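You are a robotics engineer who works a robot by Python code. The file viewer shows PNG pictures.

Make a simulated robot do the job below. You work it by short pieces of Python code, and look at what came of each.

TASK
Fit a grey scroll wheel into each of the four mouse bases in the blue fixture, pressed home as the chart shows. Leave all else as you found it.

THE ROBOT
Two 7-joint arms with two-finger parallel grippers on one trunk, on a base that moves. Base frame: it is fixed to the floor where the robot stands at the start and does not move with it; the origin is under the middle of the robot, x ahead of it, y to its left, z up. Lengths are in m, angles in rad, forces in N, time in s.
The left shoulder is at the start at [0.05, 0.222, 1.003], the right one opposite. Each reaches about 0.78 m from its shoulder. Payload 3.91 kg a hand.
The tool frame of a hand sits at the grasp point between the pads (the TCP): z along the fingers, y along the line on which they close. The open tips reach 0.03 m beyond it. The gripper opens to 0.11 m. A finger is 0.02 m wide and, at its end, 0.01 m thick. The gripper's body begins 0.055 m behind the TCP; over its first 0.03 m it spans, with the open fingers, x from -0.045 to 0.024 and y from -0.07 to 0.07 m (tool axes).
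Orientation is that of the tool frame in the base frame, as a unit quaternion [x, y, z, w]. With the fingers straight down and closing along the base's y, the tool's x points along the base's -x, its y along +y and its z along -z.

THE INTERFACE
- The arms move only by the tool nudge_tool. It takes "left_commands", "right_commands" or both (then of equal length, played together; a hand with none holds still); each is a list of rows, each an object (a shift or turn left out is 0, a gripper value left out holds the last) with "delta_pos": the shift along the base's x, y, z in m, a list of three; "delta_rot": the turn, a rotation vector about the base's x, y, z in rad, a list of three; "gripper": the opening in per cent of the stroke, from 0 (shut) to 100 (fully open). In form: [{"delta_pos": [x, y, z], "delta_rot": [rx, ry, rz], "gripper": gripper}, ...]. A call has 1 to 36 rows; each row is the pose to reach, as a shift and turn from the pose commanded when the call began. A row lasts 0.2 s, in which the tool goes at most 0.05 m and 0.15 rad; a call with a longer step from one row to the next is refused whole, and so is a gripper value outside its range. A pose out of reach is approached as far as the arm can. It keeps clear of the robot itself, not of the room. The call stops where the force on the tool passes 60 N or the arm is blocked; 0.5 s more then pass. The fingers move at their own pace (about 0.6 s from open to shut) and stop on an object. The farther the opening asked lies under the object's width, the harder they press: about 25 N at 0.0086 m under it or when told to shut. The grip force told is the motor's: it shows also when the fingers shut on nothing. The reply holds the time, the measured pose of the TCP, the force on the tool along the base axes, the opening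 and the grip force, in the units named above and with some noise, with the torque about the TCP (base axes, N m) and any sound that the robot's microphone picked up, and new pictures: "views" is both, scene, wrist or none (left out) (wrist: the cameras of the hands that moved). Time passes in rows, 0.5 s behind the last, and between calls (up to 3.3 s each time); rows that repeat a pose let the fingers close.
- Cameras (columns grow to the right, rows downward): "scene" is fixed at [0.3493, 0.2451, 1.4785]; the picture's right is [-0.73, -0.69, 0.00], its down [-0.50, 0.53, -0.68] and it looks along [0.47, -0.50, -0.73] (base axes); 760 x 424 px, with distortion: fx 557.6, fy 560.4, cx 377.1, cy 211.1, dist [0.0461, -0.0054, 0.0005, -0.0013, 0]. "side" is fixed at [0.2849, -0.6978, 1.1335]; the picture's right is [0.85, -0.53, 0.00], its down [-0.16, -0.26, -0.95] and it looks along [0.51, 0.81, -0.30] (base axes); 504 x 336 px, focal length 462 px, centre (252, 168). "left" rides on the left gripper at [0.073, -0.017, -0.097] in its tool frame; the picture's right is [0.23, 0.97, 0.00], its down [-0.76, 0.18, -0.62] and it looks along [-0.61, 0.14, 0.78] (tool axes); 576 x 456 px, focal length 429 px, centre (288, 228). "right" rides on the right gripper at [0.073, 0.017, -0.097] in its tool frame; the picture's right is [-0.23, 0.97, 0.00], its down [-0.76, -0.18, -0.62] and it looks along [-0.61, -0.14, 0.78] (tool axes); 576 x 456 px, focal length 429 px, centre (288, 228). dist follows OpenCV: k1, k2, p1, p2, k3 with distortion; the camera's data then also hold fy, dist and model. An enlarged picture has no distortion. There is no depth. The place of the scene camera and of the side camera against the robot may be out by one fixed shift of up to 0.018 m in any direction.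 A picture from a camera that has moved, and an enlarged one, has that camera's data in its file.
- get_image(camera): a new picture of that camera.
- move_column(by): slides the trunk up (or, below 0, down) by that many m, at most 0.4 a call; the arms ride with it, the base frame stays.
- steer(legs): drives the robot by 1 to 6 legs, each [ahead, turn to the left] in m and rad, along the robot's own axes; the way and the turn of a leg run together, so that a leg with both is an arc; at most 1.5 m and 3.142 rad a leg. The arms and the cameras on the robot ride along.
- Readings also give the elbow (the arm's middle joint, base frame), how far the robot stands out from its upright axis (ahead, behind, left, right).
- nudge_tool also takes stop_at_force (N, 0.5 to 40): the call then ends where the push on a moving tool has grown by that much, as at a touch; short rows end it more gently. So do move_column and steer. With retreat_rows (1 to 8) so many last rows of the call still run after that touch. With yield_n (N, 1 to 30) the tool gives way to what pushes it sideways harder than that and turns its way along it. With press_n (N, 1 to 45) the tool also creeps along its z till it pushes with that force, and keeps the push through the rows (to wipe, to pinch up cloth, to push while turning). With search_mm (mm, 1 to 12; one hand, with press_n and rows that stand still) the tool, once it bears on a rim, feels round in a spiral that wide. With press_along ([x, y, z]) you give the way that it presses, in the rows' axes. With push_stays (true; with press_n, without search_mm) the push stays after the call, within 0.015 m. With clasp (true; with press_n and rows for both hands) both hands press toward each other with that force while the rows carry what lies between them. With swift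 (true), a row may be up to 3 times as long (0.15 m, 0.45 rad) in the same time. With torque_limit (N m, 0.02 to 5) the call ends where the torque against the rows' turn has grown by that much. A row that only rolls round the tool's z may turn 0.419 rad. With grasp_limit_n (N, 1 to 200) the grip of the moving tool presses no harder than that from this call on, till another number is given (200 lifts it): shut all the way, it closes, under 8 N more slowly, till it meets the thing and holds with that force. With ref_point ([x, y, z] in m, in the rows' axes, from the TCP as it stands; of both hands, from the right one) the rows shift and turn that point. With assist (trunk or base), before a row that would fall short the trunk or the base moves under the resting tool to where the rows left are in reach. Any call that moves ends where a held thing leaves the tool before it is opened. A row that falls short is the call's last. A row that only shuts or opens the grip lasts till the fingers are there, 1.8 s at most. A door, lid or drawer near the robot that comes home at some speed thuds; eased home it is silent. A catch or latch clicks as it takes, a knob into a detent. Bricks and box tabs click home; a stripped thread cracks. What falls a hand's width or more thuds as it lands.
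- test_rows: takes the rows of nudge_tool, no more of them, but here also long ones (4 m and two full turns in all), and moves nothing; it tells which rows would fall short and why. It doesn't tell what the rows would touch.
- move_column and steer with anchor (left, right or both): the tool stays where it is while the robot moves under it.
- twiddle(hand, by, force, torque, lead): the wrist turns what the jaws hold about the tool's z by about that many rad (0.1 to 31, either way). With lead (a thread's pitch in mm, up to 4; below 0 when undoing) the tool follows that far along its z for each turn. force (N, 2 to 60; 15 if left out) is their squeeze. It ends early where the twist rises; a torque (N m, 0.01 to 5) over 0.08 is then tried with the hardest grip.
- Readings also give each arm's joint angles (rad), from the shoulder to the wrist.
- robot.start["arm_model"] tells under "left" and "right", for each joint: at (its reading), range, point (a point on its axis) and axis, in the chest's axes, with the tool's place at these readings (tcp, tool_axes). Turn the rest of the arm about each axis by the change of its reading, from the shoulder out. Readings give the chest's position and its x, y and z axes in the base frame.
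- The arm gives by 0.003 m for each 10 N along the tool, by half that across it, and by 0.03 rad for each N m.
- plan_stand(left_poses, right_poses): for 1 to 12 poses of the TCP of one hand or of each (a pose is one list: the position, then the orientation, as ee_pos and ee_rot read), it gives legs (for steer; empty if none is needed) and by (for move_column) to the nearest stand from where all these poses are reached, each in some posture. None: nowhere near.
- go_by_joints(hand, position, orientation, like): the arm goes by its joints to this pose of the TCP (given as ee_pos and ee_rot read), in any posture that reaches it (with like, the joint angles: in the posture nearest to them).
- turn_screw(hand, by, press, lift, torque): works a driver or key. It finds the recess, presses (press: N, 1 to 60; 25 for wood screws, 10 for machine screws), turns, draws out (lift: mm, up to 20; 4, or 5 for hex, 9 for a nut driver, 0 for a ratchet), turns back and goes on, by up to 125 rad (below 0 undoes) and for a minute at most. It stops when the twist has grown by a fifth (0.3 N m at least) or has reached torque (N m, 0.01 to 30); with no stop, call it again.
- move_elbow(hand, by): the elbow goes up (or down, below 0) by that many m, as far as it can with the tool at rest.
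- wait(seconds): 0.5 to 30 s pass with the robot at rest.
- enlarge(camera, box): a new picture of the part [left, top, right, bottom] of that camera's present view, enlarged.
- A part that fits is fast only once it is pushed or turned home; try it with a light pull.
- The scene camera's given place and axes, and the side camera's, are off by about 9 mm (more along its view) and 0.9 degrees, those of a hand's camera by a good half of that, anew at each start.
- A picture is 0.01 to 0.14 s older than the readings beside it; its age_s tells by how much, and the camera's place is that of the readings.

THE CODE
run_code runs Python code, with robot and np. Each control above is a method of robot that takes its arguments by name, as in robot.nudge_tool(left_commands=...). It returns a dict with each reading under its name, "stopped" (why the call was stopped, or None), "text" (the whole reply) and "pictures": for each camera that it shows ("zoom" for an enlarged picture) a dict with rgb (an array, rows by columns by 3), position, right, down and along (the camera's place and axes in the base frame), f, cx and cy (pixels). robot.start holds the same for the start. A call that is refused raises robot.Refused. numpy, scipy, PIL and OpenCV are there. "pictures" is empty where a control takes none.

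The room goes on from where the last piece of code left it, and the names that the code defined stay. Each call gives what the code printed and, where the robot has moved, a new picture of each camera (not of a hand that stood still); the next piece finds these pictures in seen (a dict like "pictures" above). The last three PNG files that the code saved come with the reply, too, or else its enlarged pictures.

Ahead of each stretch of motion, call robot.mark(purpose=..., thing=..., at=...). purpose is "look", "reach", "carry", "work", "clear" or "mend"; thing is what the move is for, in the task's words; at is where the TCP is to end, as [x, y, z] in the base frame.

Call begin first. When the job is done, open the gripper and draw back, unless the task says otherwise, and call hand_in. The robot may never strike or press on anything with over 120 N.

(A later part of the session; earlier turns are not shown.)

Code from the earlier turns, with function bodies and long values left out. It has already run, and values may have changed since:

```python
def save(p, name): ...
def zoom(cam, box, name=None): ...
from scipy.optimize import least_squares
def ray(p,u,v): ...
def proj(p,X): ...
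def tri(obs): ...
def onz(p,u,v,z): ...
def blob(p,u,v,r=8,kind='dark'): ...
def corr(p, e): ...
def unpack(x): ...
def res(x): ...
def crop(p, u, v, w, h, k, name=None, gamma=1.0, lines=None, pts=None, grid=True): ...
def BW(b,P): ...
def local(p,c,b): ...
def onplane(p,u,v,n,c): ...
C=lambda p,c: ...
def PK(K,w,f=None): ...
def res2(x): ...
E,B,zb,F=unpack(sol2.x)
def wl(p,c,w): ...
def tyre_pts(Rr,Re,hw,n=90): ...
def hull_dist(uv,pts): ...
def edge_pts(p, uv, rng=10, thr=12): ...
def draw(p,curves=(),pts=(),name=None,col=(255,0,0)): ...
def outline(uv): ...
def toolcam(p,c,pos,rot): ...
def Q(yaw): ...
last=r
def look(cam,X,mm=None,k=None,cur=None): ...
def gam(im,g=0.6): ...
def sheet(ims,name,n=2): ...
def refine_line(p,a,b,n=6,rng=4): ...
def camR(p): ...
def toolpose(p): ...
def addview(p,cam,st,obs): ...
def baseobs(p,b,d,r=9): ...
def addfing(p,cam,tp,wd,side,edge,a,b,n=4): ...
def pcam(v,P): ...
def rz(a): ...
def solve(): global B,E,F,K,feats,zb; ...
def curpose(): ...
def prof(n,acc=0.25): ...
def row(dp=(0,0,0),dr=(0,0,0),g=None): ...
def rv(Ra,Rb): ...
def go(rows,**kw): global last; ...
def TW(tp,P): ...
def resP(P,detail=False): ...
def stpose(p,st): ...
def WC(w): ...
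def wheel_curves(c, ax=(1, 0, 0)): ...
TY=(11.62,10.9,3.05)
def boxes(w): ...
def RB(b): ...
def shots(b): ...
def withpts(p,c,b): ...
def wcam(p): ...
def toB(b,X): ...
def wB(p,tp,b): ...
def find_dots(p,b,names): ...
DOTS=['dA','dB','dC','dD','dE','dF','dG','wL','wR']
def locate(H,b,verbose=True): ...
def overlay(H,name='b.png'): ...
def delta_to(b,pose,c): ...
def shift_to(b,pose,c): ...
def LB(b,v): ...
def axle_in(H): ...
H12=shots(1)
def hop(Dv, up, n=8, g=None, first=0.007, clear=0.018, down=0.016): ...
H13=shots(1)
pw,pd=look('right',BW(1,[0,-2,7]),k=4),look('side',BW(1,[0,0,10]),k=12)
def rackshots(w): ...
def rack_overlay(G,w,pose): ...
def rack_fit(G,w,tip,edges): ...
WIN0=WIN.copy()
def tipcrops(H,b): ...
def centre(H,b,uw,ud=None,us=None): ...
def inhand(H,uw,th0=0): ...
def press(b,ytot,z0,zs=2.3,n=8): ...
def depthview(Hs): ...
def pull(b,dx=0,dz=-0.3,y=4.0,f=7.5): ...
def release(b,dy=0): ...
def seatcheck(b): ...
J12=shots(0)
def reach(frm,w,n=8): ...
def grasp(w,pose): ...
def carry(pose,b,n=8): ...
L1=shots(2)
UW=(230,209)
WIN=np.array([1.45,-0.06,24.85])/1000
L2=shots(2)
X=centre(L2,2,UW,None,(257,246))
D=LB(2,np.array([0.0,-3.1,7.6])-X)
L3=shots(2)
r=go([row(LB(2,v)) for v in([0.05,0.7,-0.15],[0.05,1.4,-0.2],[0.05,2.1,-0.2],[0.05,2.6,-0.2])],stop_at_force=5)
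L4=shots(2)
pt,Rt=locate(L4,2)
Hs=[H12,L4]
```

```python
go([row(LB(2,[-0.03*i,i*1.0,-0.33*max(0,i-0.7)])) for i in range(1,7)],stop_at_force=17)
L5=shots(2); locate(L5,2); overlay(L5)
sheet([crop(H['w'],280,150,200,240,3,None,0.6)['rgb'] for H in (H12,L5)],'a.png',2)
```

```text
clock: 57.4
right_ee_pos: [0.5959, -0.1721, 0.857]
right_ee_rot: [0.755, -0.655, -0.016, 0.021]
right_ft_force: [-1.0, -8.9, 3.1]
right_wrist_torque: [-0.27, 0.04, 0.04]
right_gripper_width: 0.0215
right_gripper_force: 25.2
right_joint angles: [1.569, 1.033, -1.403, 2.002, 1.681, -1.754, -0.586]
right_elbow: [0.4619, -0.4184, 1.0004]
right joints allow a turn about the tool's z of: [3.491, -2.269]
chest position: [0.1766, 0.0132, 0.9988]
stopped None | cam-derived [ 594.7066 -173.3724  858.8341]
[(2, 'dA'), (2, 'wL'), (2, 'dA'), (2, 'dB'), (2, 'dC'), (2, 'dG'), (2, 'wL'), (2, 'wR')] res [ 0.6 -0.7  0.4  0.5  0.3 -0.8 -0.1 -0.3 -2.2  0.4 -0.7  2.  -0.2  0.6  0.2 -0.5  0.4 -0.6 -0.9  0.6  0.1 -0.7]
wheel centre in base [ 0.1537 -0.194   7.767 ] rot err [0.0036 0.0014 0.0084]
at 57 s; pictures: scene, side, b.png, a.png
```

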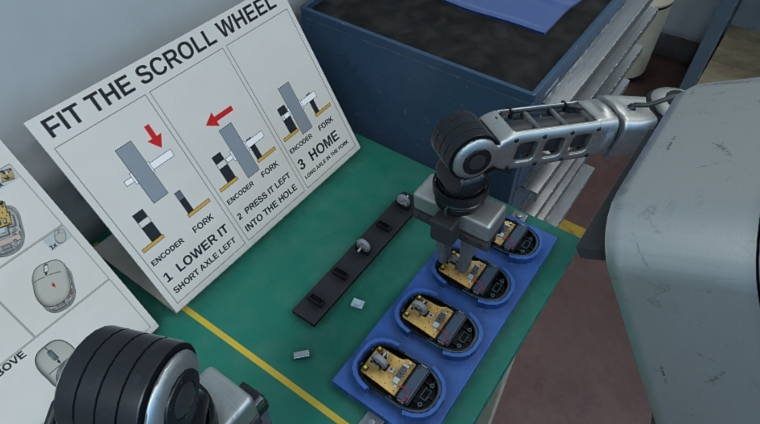

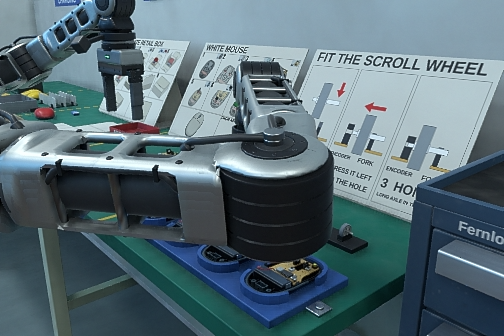

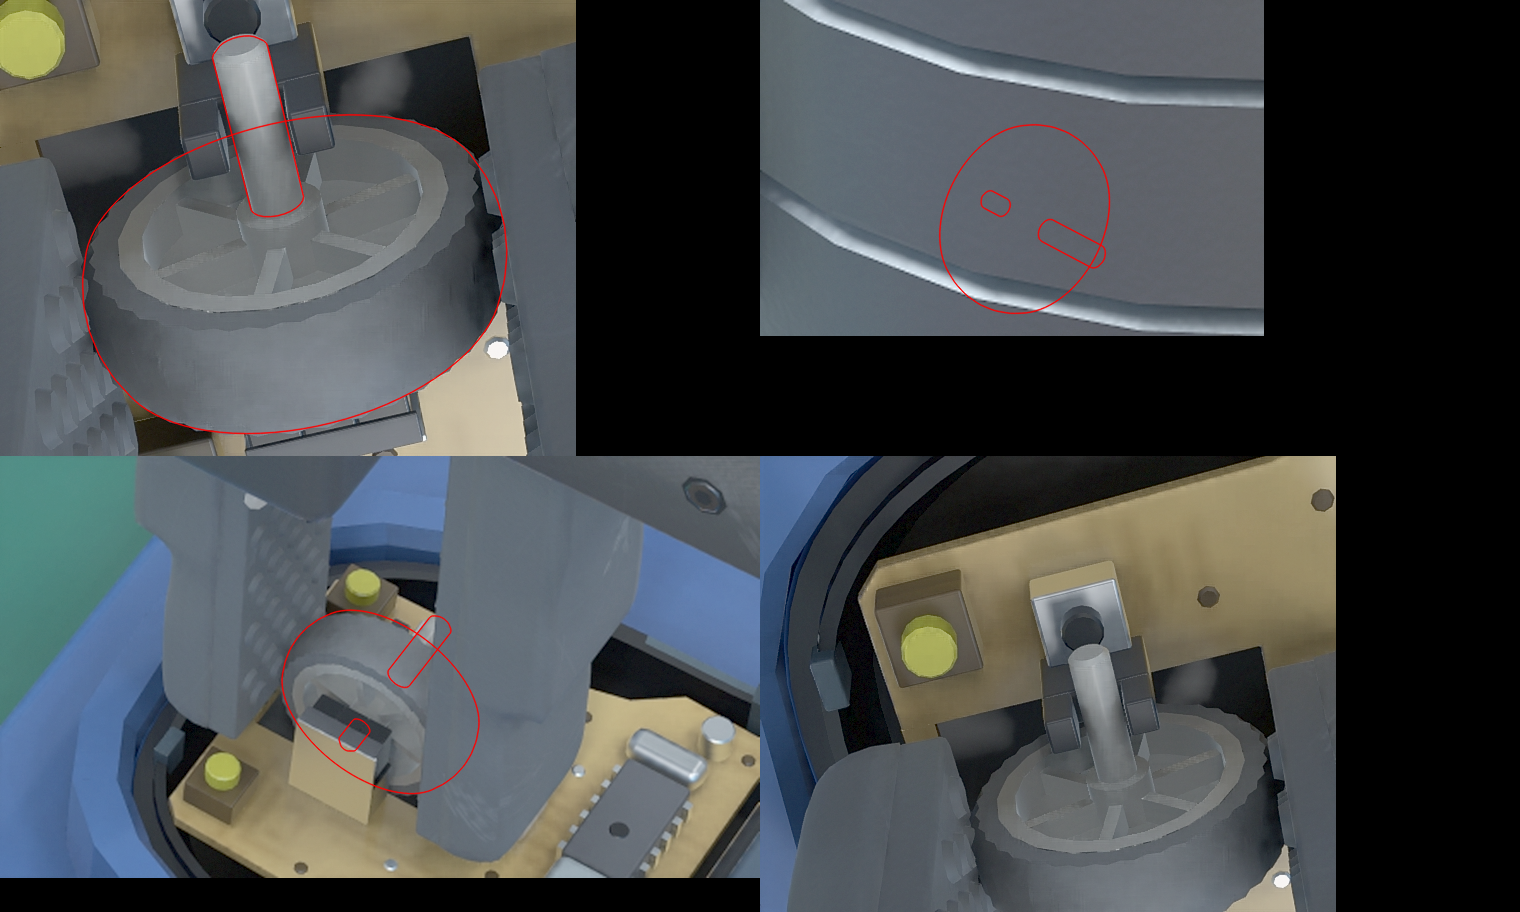

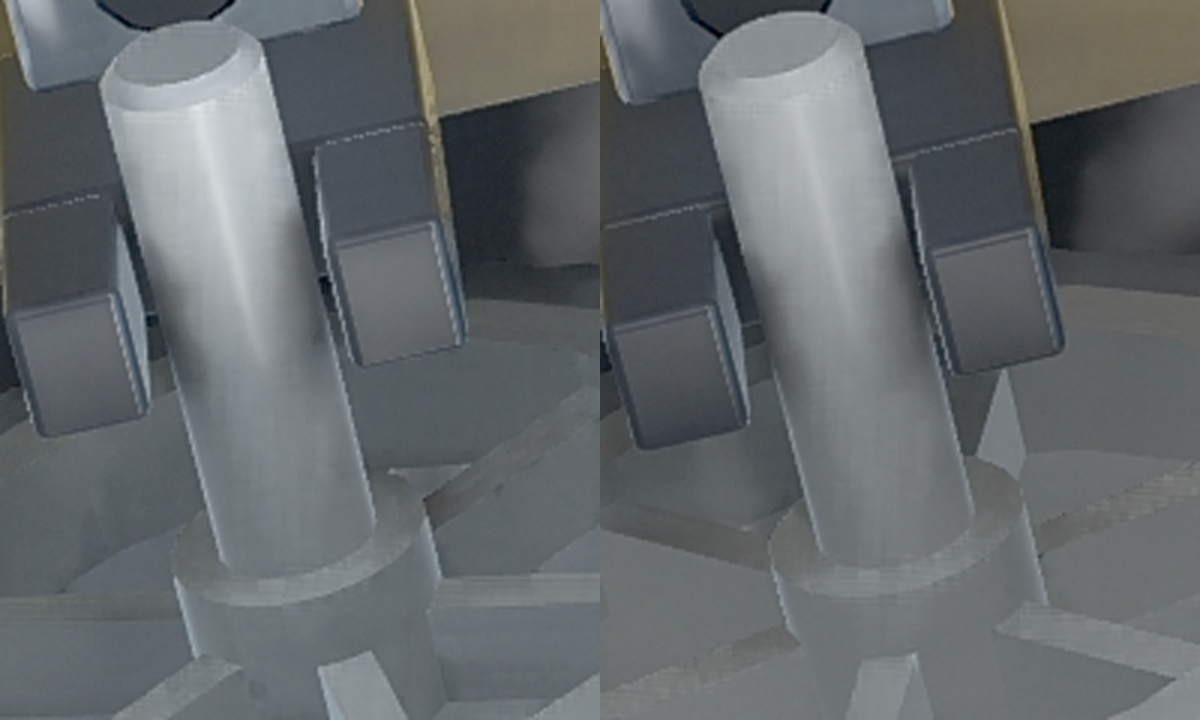

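```python
go([row(LB(2,[-0.05*i,i*0.85,-0.2*i])) for i in range(1,4)],stop_at_force=12)
L6=shots(2); f6=last['right_ft_force']
sheet([crop(H['w'],280,150,200,240,3,None,0.6)['rgb'] for H in (H12,L5,L6)],'a.png',3)
```

```text
clock: 58.2
right_ee_pos: [0.5941, -0.1711, 0.857]
right_ee_rot: [0.755, -0.655, -0.013, 0.021]
right_ft_force: [-1.3, -14.5, 6.7]
right_wrist_torque: [-0.39, 0.03, 0.07]
right_gripper_width: 0.0215
right_gripper_force: 25.3
right_joint angles: [1.571, 1.03, -1.403, 2.004, 1.676, -1.758, -0.579]
right_elbow: [0.4646, -0.4196, 1.0018]
right joints allow a turn about the tool's z of: [3.491, -2.443]
chest position: [0.1766, 0.013, 0.9988]
stopped None | cam-derived [ 594.2609 -173.2719  858.3003]
at 58 s; pictures: scene, side, a.png
```

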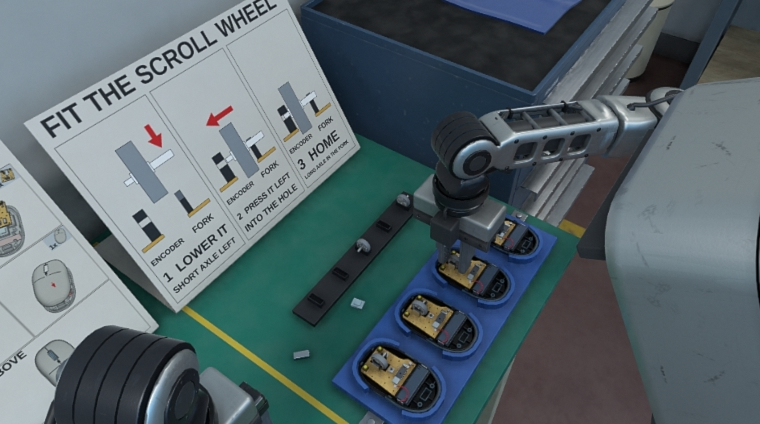

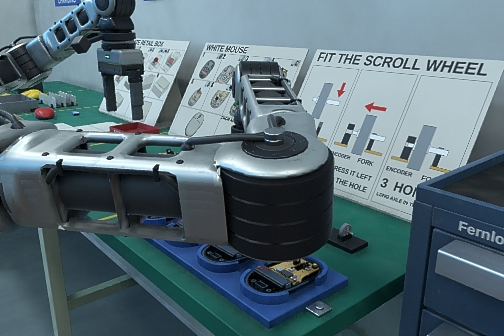

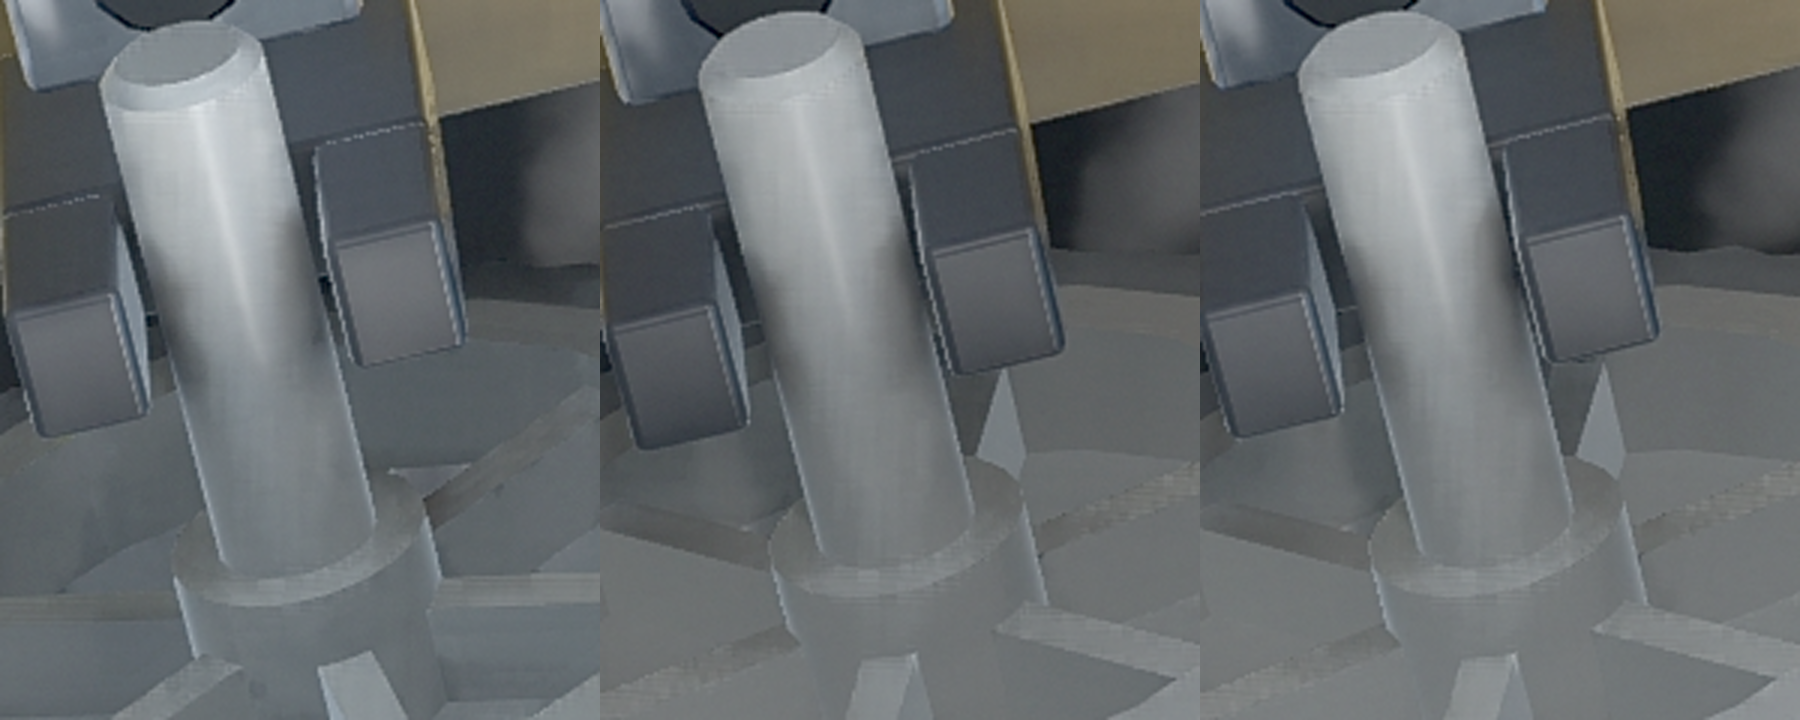

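```python
go([row(LB(2,[-0.07*i,i*0.85,-0.1*i])) for i in range(1,4)],stop_at_force=12)
L7=shots(2)
sheet([crop(H['w'],280,140,200,240,3,None,0.6)['rgb'] for H in (H12,L6,L7)],'a.png',3)
sheet([gam(L6['s']['rgb']),gam(L7['s']['rgb'])],'b.png')
```

```text
clock: 59.1
right_ee_pos: [0.5954, -0.1702, 0.8561]
right_ee_rot: [0.753, -0.657, -0.008, 0.024]
right_ft_force: [2.5, -20.4, 8.4]
right_wrist_torque: [-0.6, -0.07, -0.03]
right_gripper_width: 0.0215
right_gripper_force: 25.1
right_joint angles: [1.571, 1.021, -1.405, 2.005, 1.67, -1.765, -0.564]
right_elbow: [0.4631, -0.4111, 1.0027]
right joints allow a turn about the tool's z of: [3.491, -2.443]
chest position: [0.1774, 0.0133, 0.9998]
stopped None | cam-derived [ 594.306  -170.9536  858.1371]
at 59 s; pictures: scene, side, a.png, b.png
```

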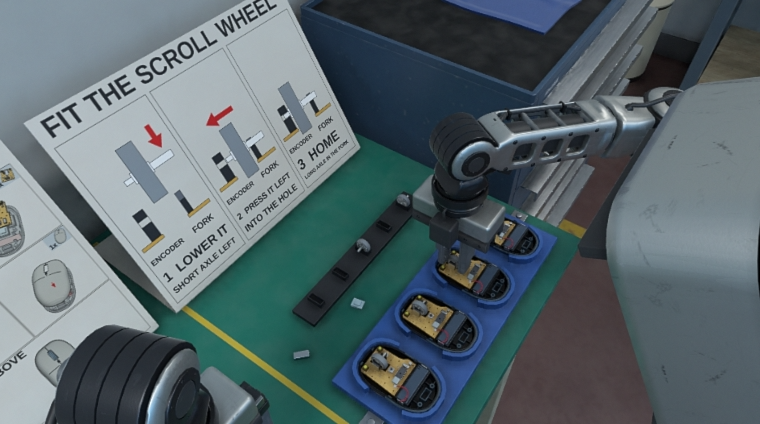

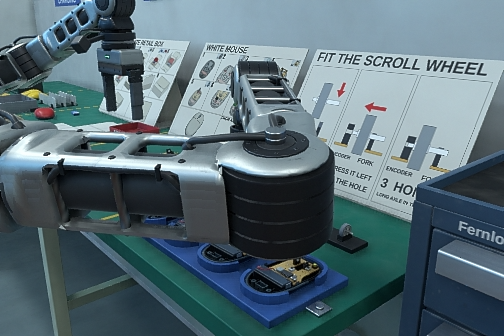

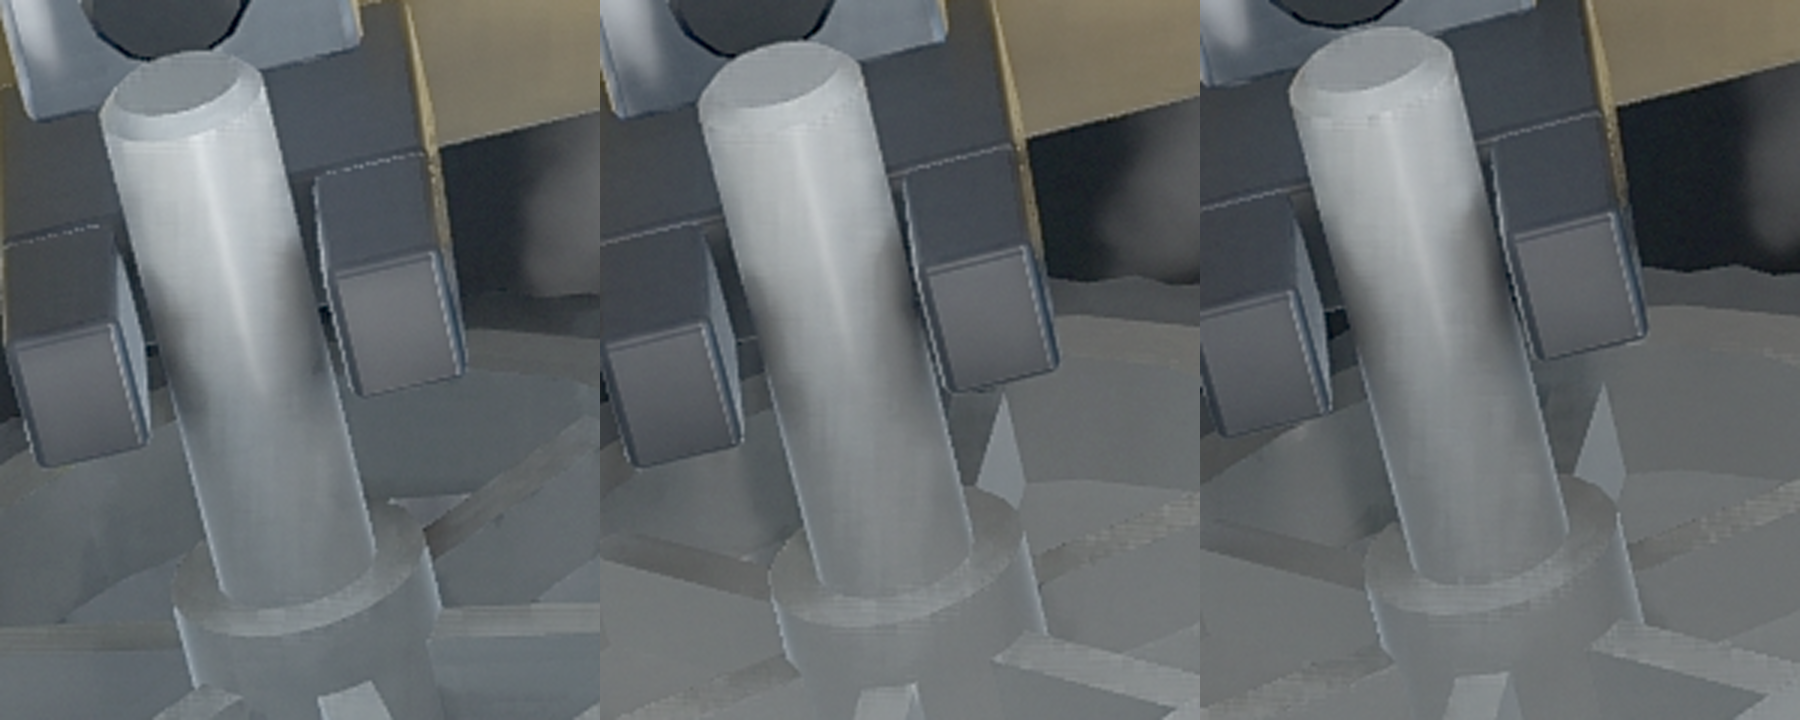

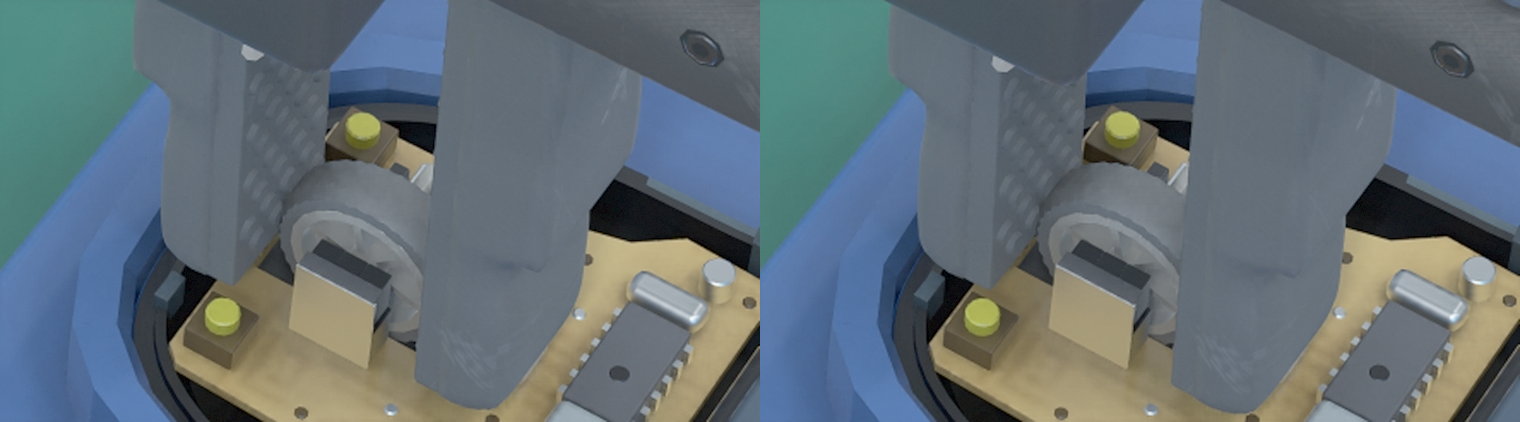

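```python
def align(p,c,b,pose=None):
    # local camera, with a 2D shift taken from the board's dots
    q=wB(p,pose,b) if c=='right' else local(p,c,b); d=[]
    for f in DOTS:
        uv=proj(q,F[f]*1000); r=int(q['f']*0.8/((F[f]*1000-q['position'])@q['along'])*1.7)+2
        z=blob(p,uv[0]-.5,uv[1]-.5,r=r,kind='dark' if f[0]=='d' else 'white')
        if z and np.hypot(*(np.array(z)+.5-uv))<3.5: d.append(np.array(z)+.5-uv)
    m=np.median(d,0); q['cx']+=m[0]; q['cy']+=m[1]; print(c,len(d),m,np.std(d,0))
    return q
def fitwheel(qs,c0=(0.05,0.2,7.45)):
    x=np.array(c0,float)
    for it in range(2):
        EPs=[]
        for q in qs:
            V=outline(proj(q,tyre_pts(*TY)+x)); pts=[]
            for i in range(len(V)):
                a,b_=V[i],V[(i+1)%len(V)]; m=(a+b_)/2; t=(b_-a)/np.linalg.norm(b_-a)
                if 8<m[1]<q['rgb'].shape[0]-8: pts.append(refine_line(q,m-t*0.01,m+t*0.01,1,rng=(5,3)[it])[0])
            EPs.append(np.array(pts))
        x=least_squares(lambda x:np.concatenate([hull_dist(proj(q,tyre_pts(*TY)+x),e) for q,e in zip(qs,EPs)]),x,loss='cauchy').x
    print('wheel centre',x)
    return [draw(dict(rgb=gam(q['rgb'])),[outline(proj(q,c)) for c in wheel_curves(x,(0,-1,0))[:2]],e) for q,e in zip(qs,EPs)]
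s0=look('scene',BW(0,[-5,0,7]),k=13); s1=look('scene',BW(1,[-5,0,7]),k=13)
sheet(fitwheel([align(s0,'scene',0),align(J12['d'],'side',0),align(J12['f'],'right',0,J12['pose'])]),'a.png')
sheet(fitwheel([align(s1,'scene',1),align(pd,'side',1),align(pw,'right',1,H13['pose'])]),'b.png')
```

```text
scene 6 [ 0.0154 -0.103 ] [0.2766 0.2321]
side 4 [-0.5163  0.3677] [0.3619 0.1869]
right 3 [0.1398 0.0371] [0.0732 0.0735]
wheel centre [0.0324 0.2534 7.4869]
scene 7 [-0.2886 -0.3877] [0.1799 0.2924]
side 6 [-0.0429  0.3462] [0.1153 0.2434]
right 5 [-0.1246 -0.4813] [0.479 0.343]
wheel centre [0.0291 0.2354 7.5118]
at 59 s; pictures: a.png, b.png
```

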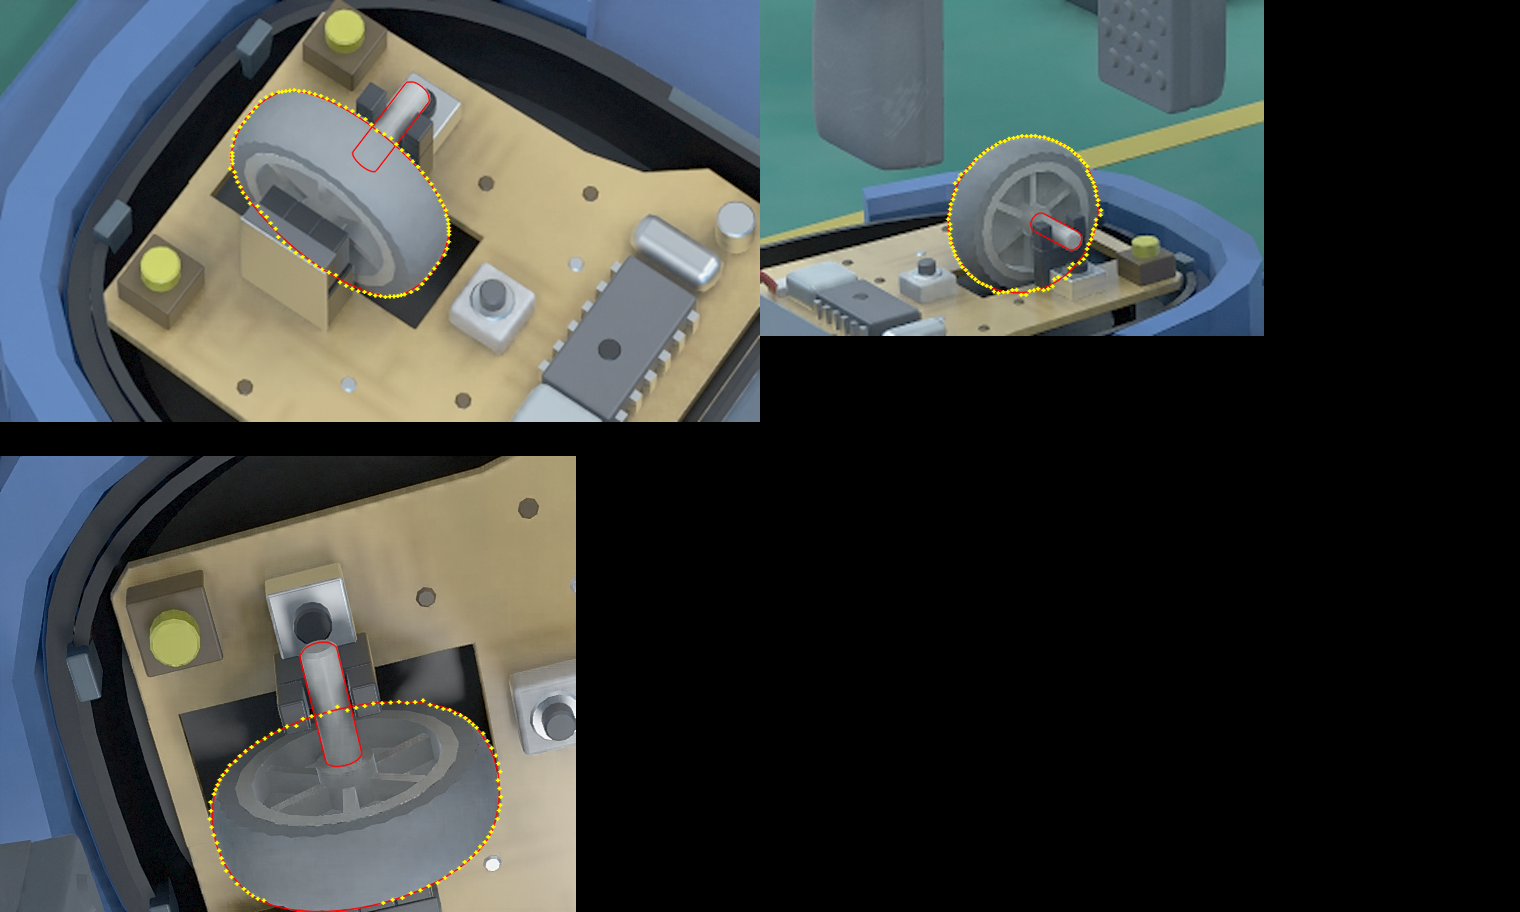

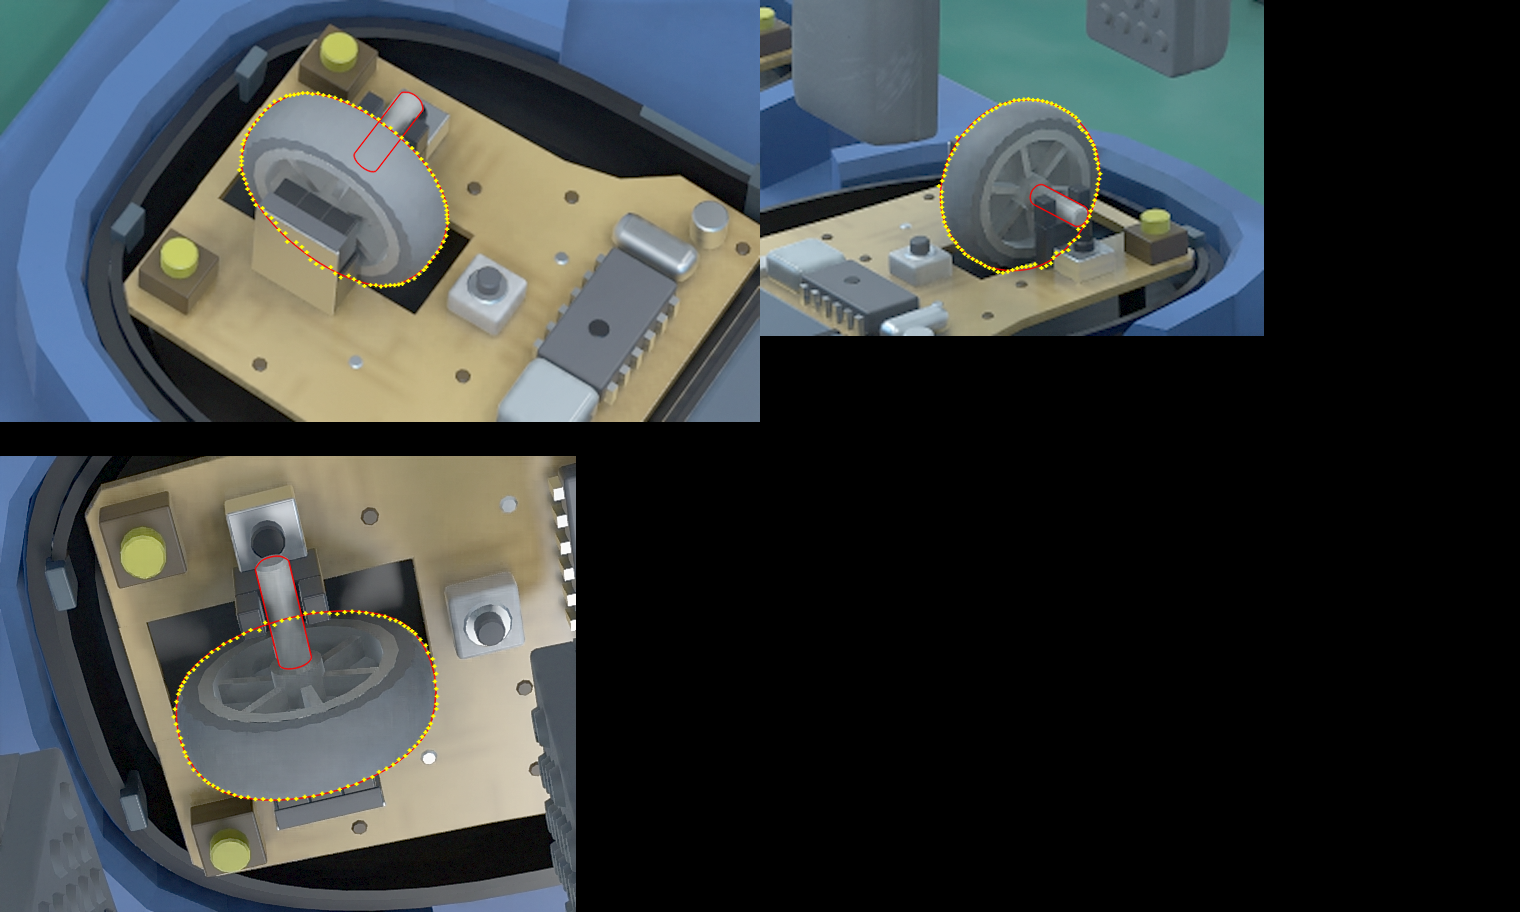

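```python
go([row(LB(2,[0.5*s,-11.0*s,2.2*min(1,s*1.2)])) for s in(0.2,0.45,0.7,0.85,0.94,1)],stop_at_force=26)
L8=shots(2); locate(L8,2)
sheet([crop(H['w'],280,140,200,240,3,None,0.6)['rgb'] for H in (H12,L7,L8)],'a.png',3)
sheet([gam(L7['s']['rgb']),gam(L8['s']['rgb'])],'b.png')
```

```text
clock: 60.6
right_ee_pos: [0.5956, -0.1741, 0.8587]
right_ee_rot: [0.757, -0.653, -0.02, 0.014]
right_ft_force: [-1.0, 2.0, 0.3]
right_wrist_torque: [0.06, 0.01, -0.02]
right_gripper_width: 0.0215
right_gripper_force: 24.9
right_joint angles: [1.564, 1.044, -1.395, 2.002, 1.686, -1.747, -0.599]
right_elbow: [0.4601, -0.42, 1.0017]
right joints allow a turn about the tool's z of: [3.491, -2.269]
chest position: [0.1764, 0.0148, 0.9981]
stopped None | cam-derived [ 596.0572 -173.4988  858.7708]
[(2, 'dA'), (2, 'dB'), (2, 'wL'), (2, 'dA'), (2, 'dB'), (2, 'dC'), (2, 'dG'), (2, 'wR')] res [-1.7  2.6  2.1  0.5 -2.8 -2.7 -1.1  1.7  1.6  0.3  5.1 -2.6 -3.4 -6.2  1.6 -0.2 -0.8  1.4 -1.9 -6.1 -0.4 -1.1]
wheel centre in base [0.199  1.7925 5.4918] rot err [-0.      0.0039  0.0039]
at 61 s; pictures: scene, side, a.png, b.png
```

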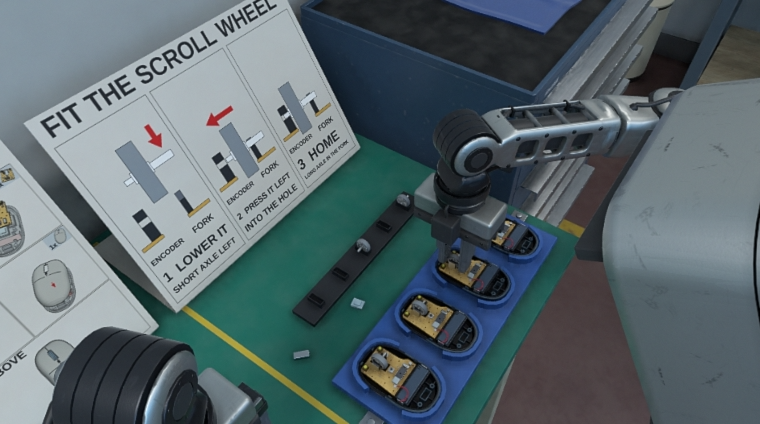

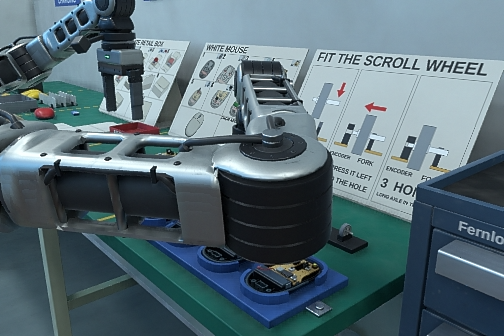

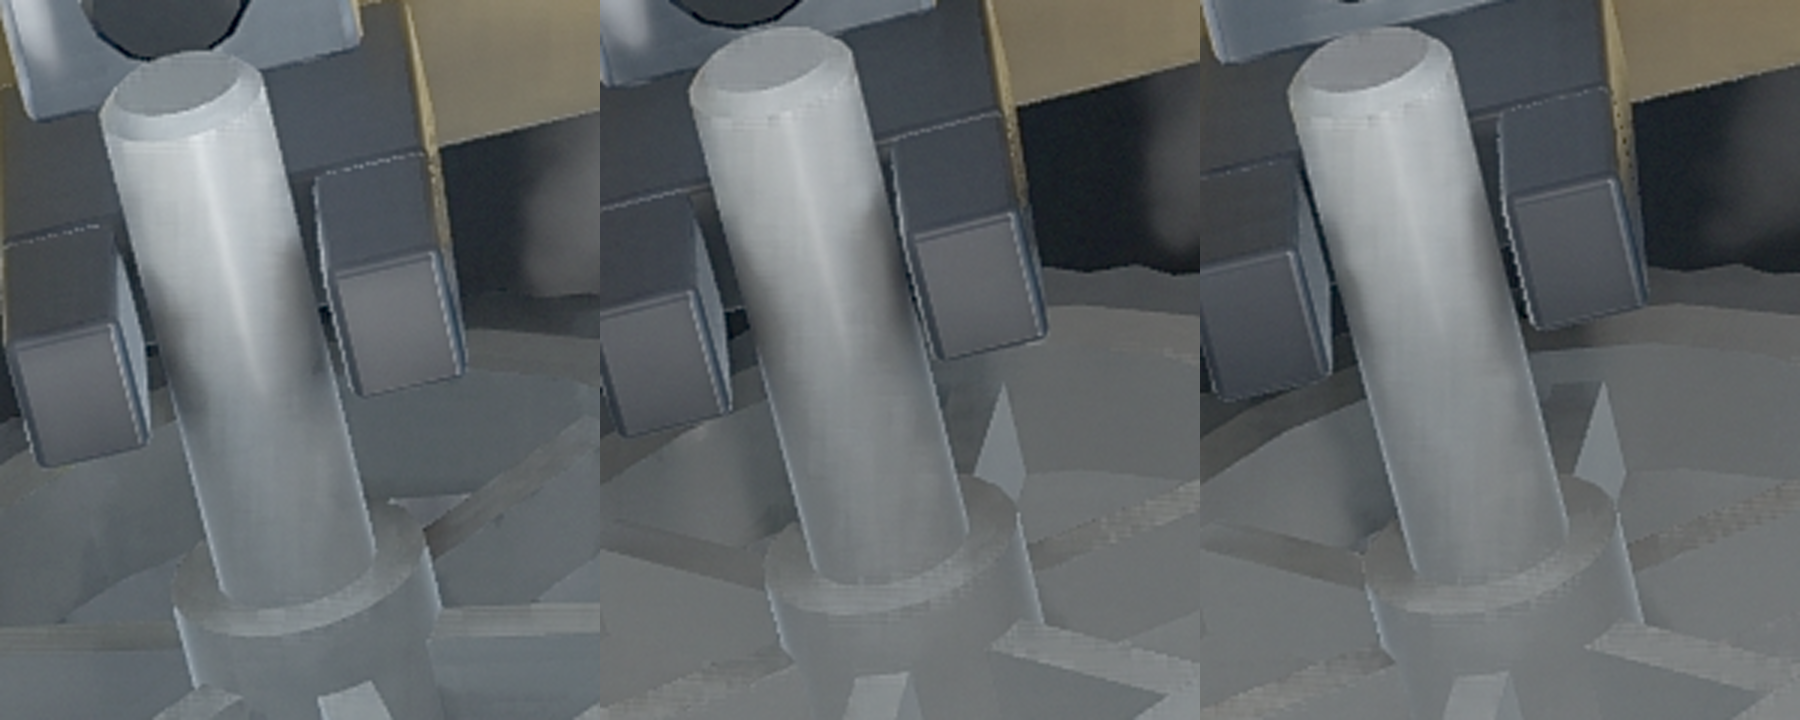

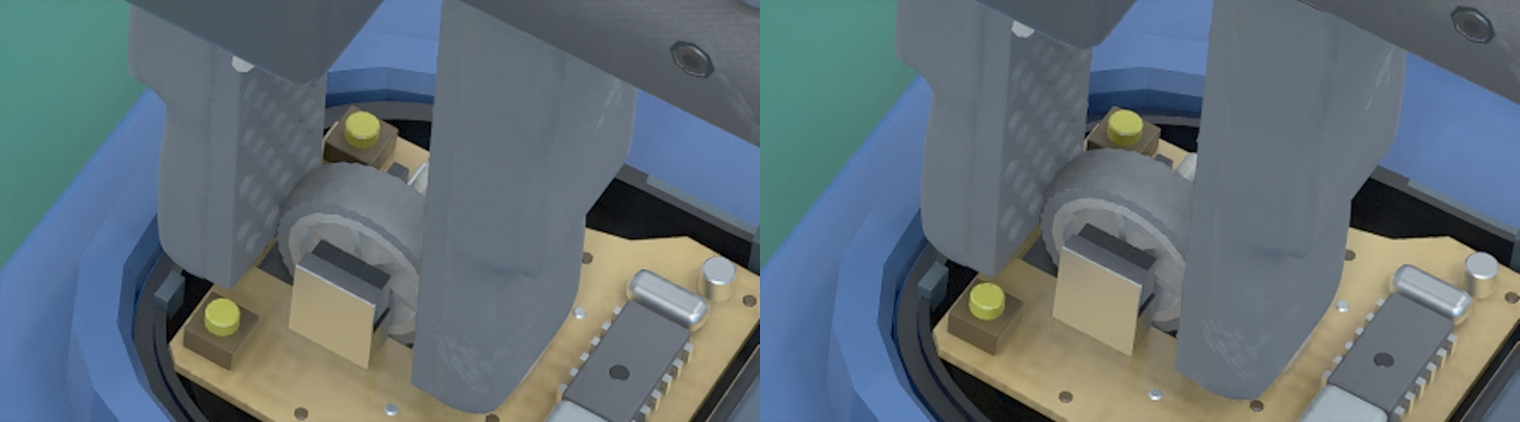

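```python
def release(b,dy=0,dz=0):
    robot.mark(purpose='clear',thing='grey scroll wheel',at=[float(v) for v in BW(b,[0.1,0.4,7.4])-RB(b)@WIN+[0,0,0.018]])
    o=LB(b,[0,dy,dz])
    go([row(o),row(o,g=29),row(o+[0,0,0.007],g=31),row(o+[0,0,0.019],g=33)])
release(2,0.9,-1.4)
WIN=WIN0.copy()
L9=shots(2); pt,Rt=locate(L9,2); sheet(seatcheck(2)[:1],'b.png')
s2=look('scene',BW(2,[-5,0,7]),k=13); pw2=look('right',BW(2,[0,-2,7]),k=4)
sheet(fitwheel([align(s2,'scene',2),align(pw2,'right',2,L9['pose'])],(0.05,0.4,7.5)),'a.png')
```

```text
clock: 62.1
right_ee_pos: [0.5941, -0.1722, 0.8749]
right_ee_rot: [0.756, -0.654, -0.019, 0.015]
right_ft_force: [-0.6, -0.1, 0.0]
right_wrist_torque: [0.0, -0.01, -0.01]
right_gripper_width: 0.0367
right_gripper_force: 0.0
right_joint angles: [1.592, 1.035, -1.37, 1.993, 1.719, -1.784, -0.59]
right_elbow: [0.4596, -0.4164, 1.0063]
right joints allow a turn about the tool's z of: [3.491, -2.269]
chest position: [0.1765, 0.0147, 0.9981]
stopped None | cam-derived [ 593.9877 -171.5579  875.1999]
[(2, 'dA'), (2, 'dB'), (2, 'wL'), (2, 'dA'), (2, 'dB'), (2, 'dC'), (2, 'dD'), (2, 'dE'), (2, 'dF'), (2, 'wL'), (2, 'wR'), (1, 'dA'), (1, 'dB'), (1, 'wR')] res [-0.  -1.   1.   0.2 -2.  -0.5  0.  -0.5  0.5  0.1  1.2  1.5 -2.  -0.6 -1.4  0.5 -1.9  0.5 -1.3 -0.6  0.6  1.1  0.8  0.3  0.5  0.4  0.6 -0.7  0.5
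 -1.  -0.2 -0.2  0.4 -1.7]
wheel centre in base [-0.1524  1.5716 24.9574] rot err [-0.0096  0.0022  0.005 ]
scene 4 [0.07   1.0968] [0.518  1.0821]
right 6 [ 1.1487 -0.1518] [0.8423 0.5515]
wheel centre [0.1521 0.9418 7.7071]
at 62 s; pictures: scene, right, side, b.png, a.png
```

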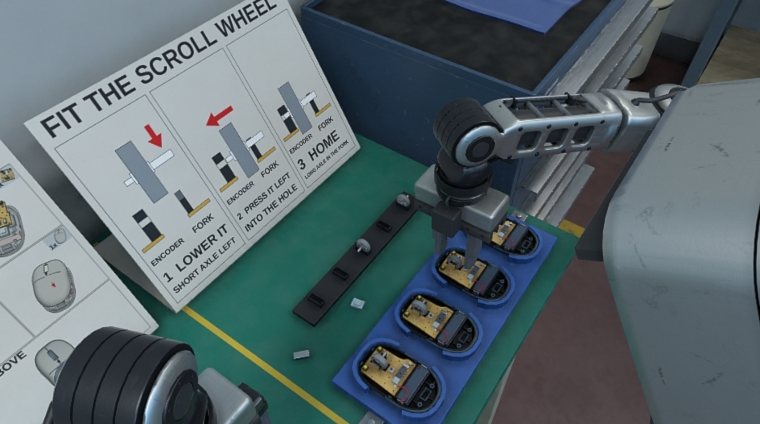

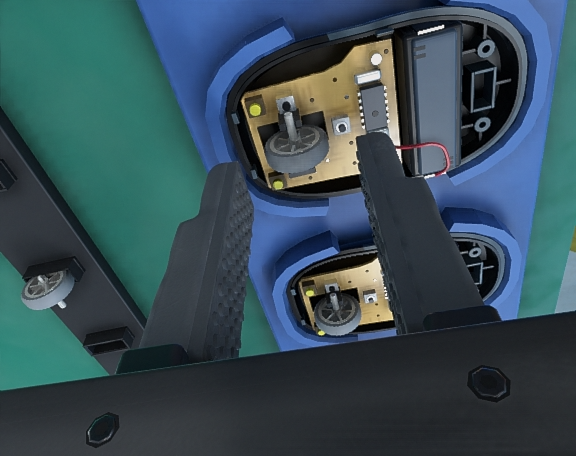

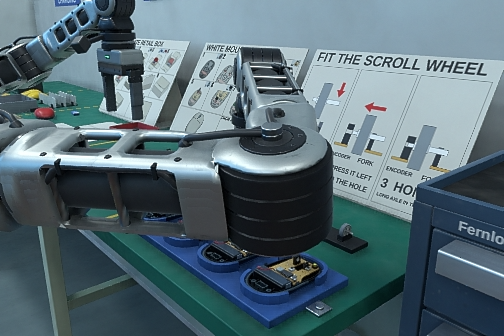

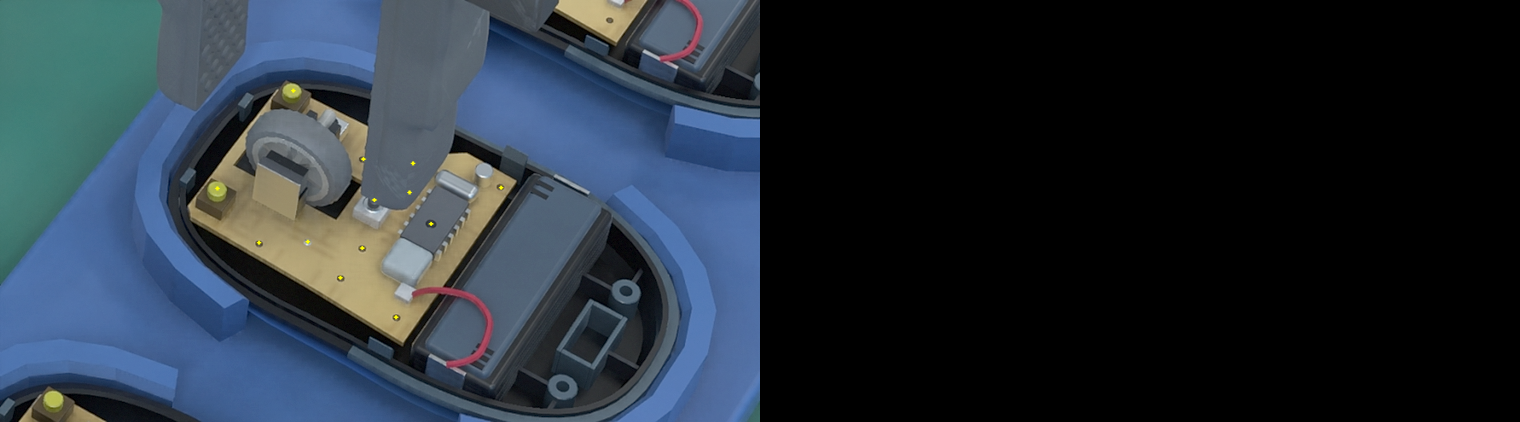

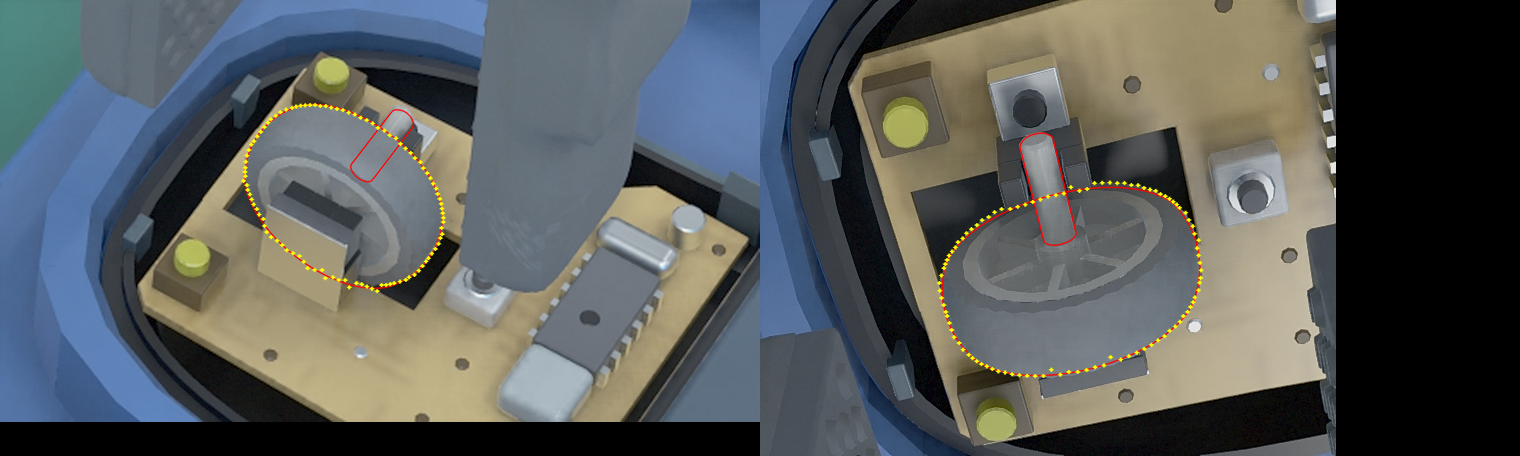

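```python
reach(pt,4,8)
G4=rackshots(4); rack_overlay(G4,4,G4['tp'])
s2=look('scene',BW(2,[-5,0,7]),k=13); d2_=look('side',BW(2,[0,0,10]),k=11)
sheet([gam(s2['rgb']),gam(d2_['rgb'])],'b.png')
```

```text
clock: 64.6
right_ee_pos: [0.7352, -0.2169, 0.8547]
right_ee_rot: [0.757, -0.653, -0.018, 0.016]
right_ft_force: [-0.3, -0.2, -0.5]
right_wrist_torque: [-0.01, 0.0, -0.02]
right_gripper_width: 0.0367
right_gripper_force: 0.1
right_joint angles: [1.576, 0.824, -1.424, 1.314, 1.564, -1.759, -1.077]
right_elbow: [0.5093, -0.3705, 1.0042]
right joints allow a turn about the tool's z of: [4.014, -1.92]
chest position: [0.1765, 0.0147, 0.9981]
stopped None | cam-derived [ 735.5844 -216.4616  854.8698]
wheel in tool [ 2.1984  0.9341 31.2005] axis [ 1.     -0.0029 -0.0066]
at 65 s; pictures: scene, right, side, a.png, b.png
```

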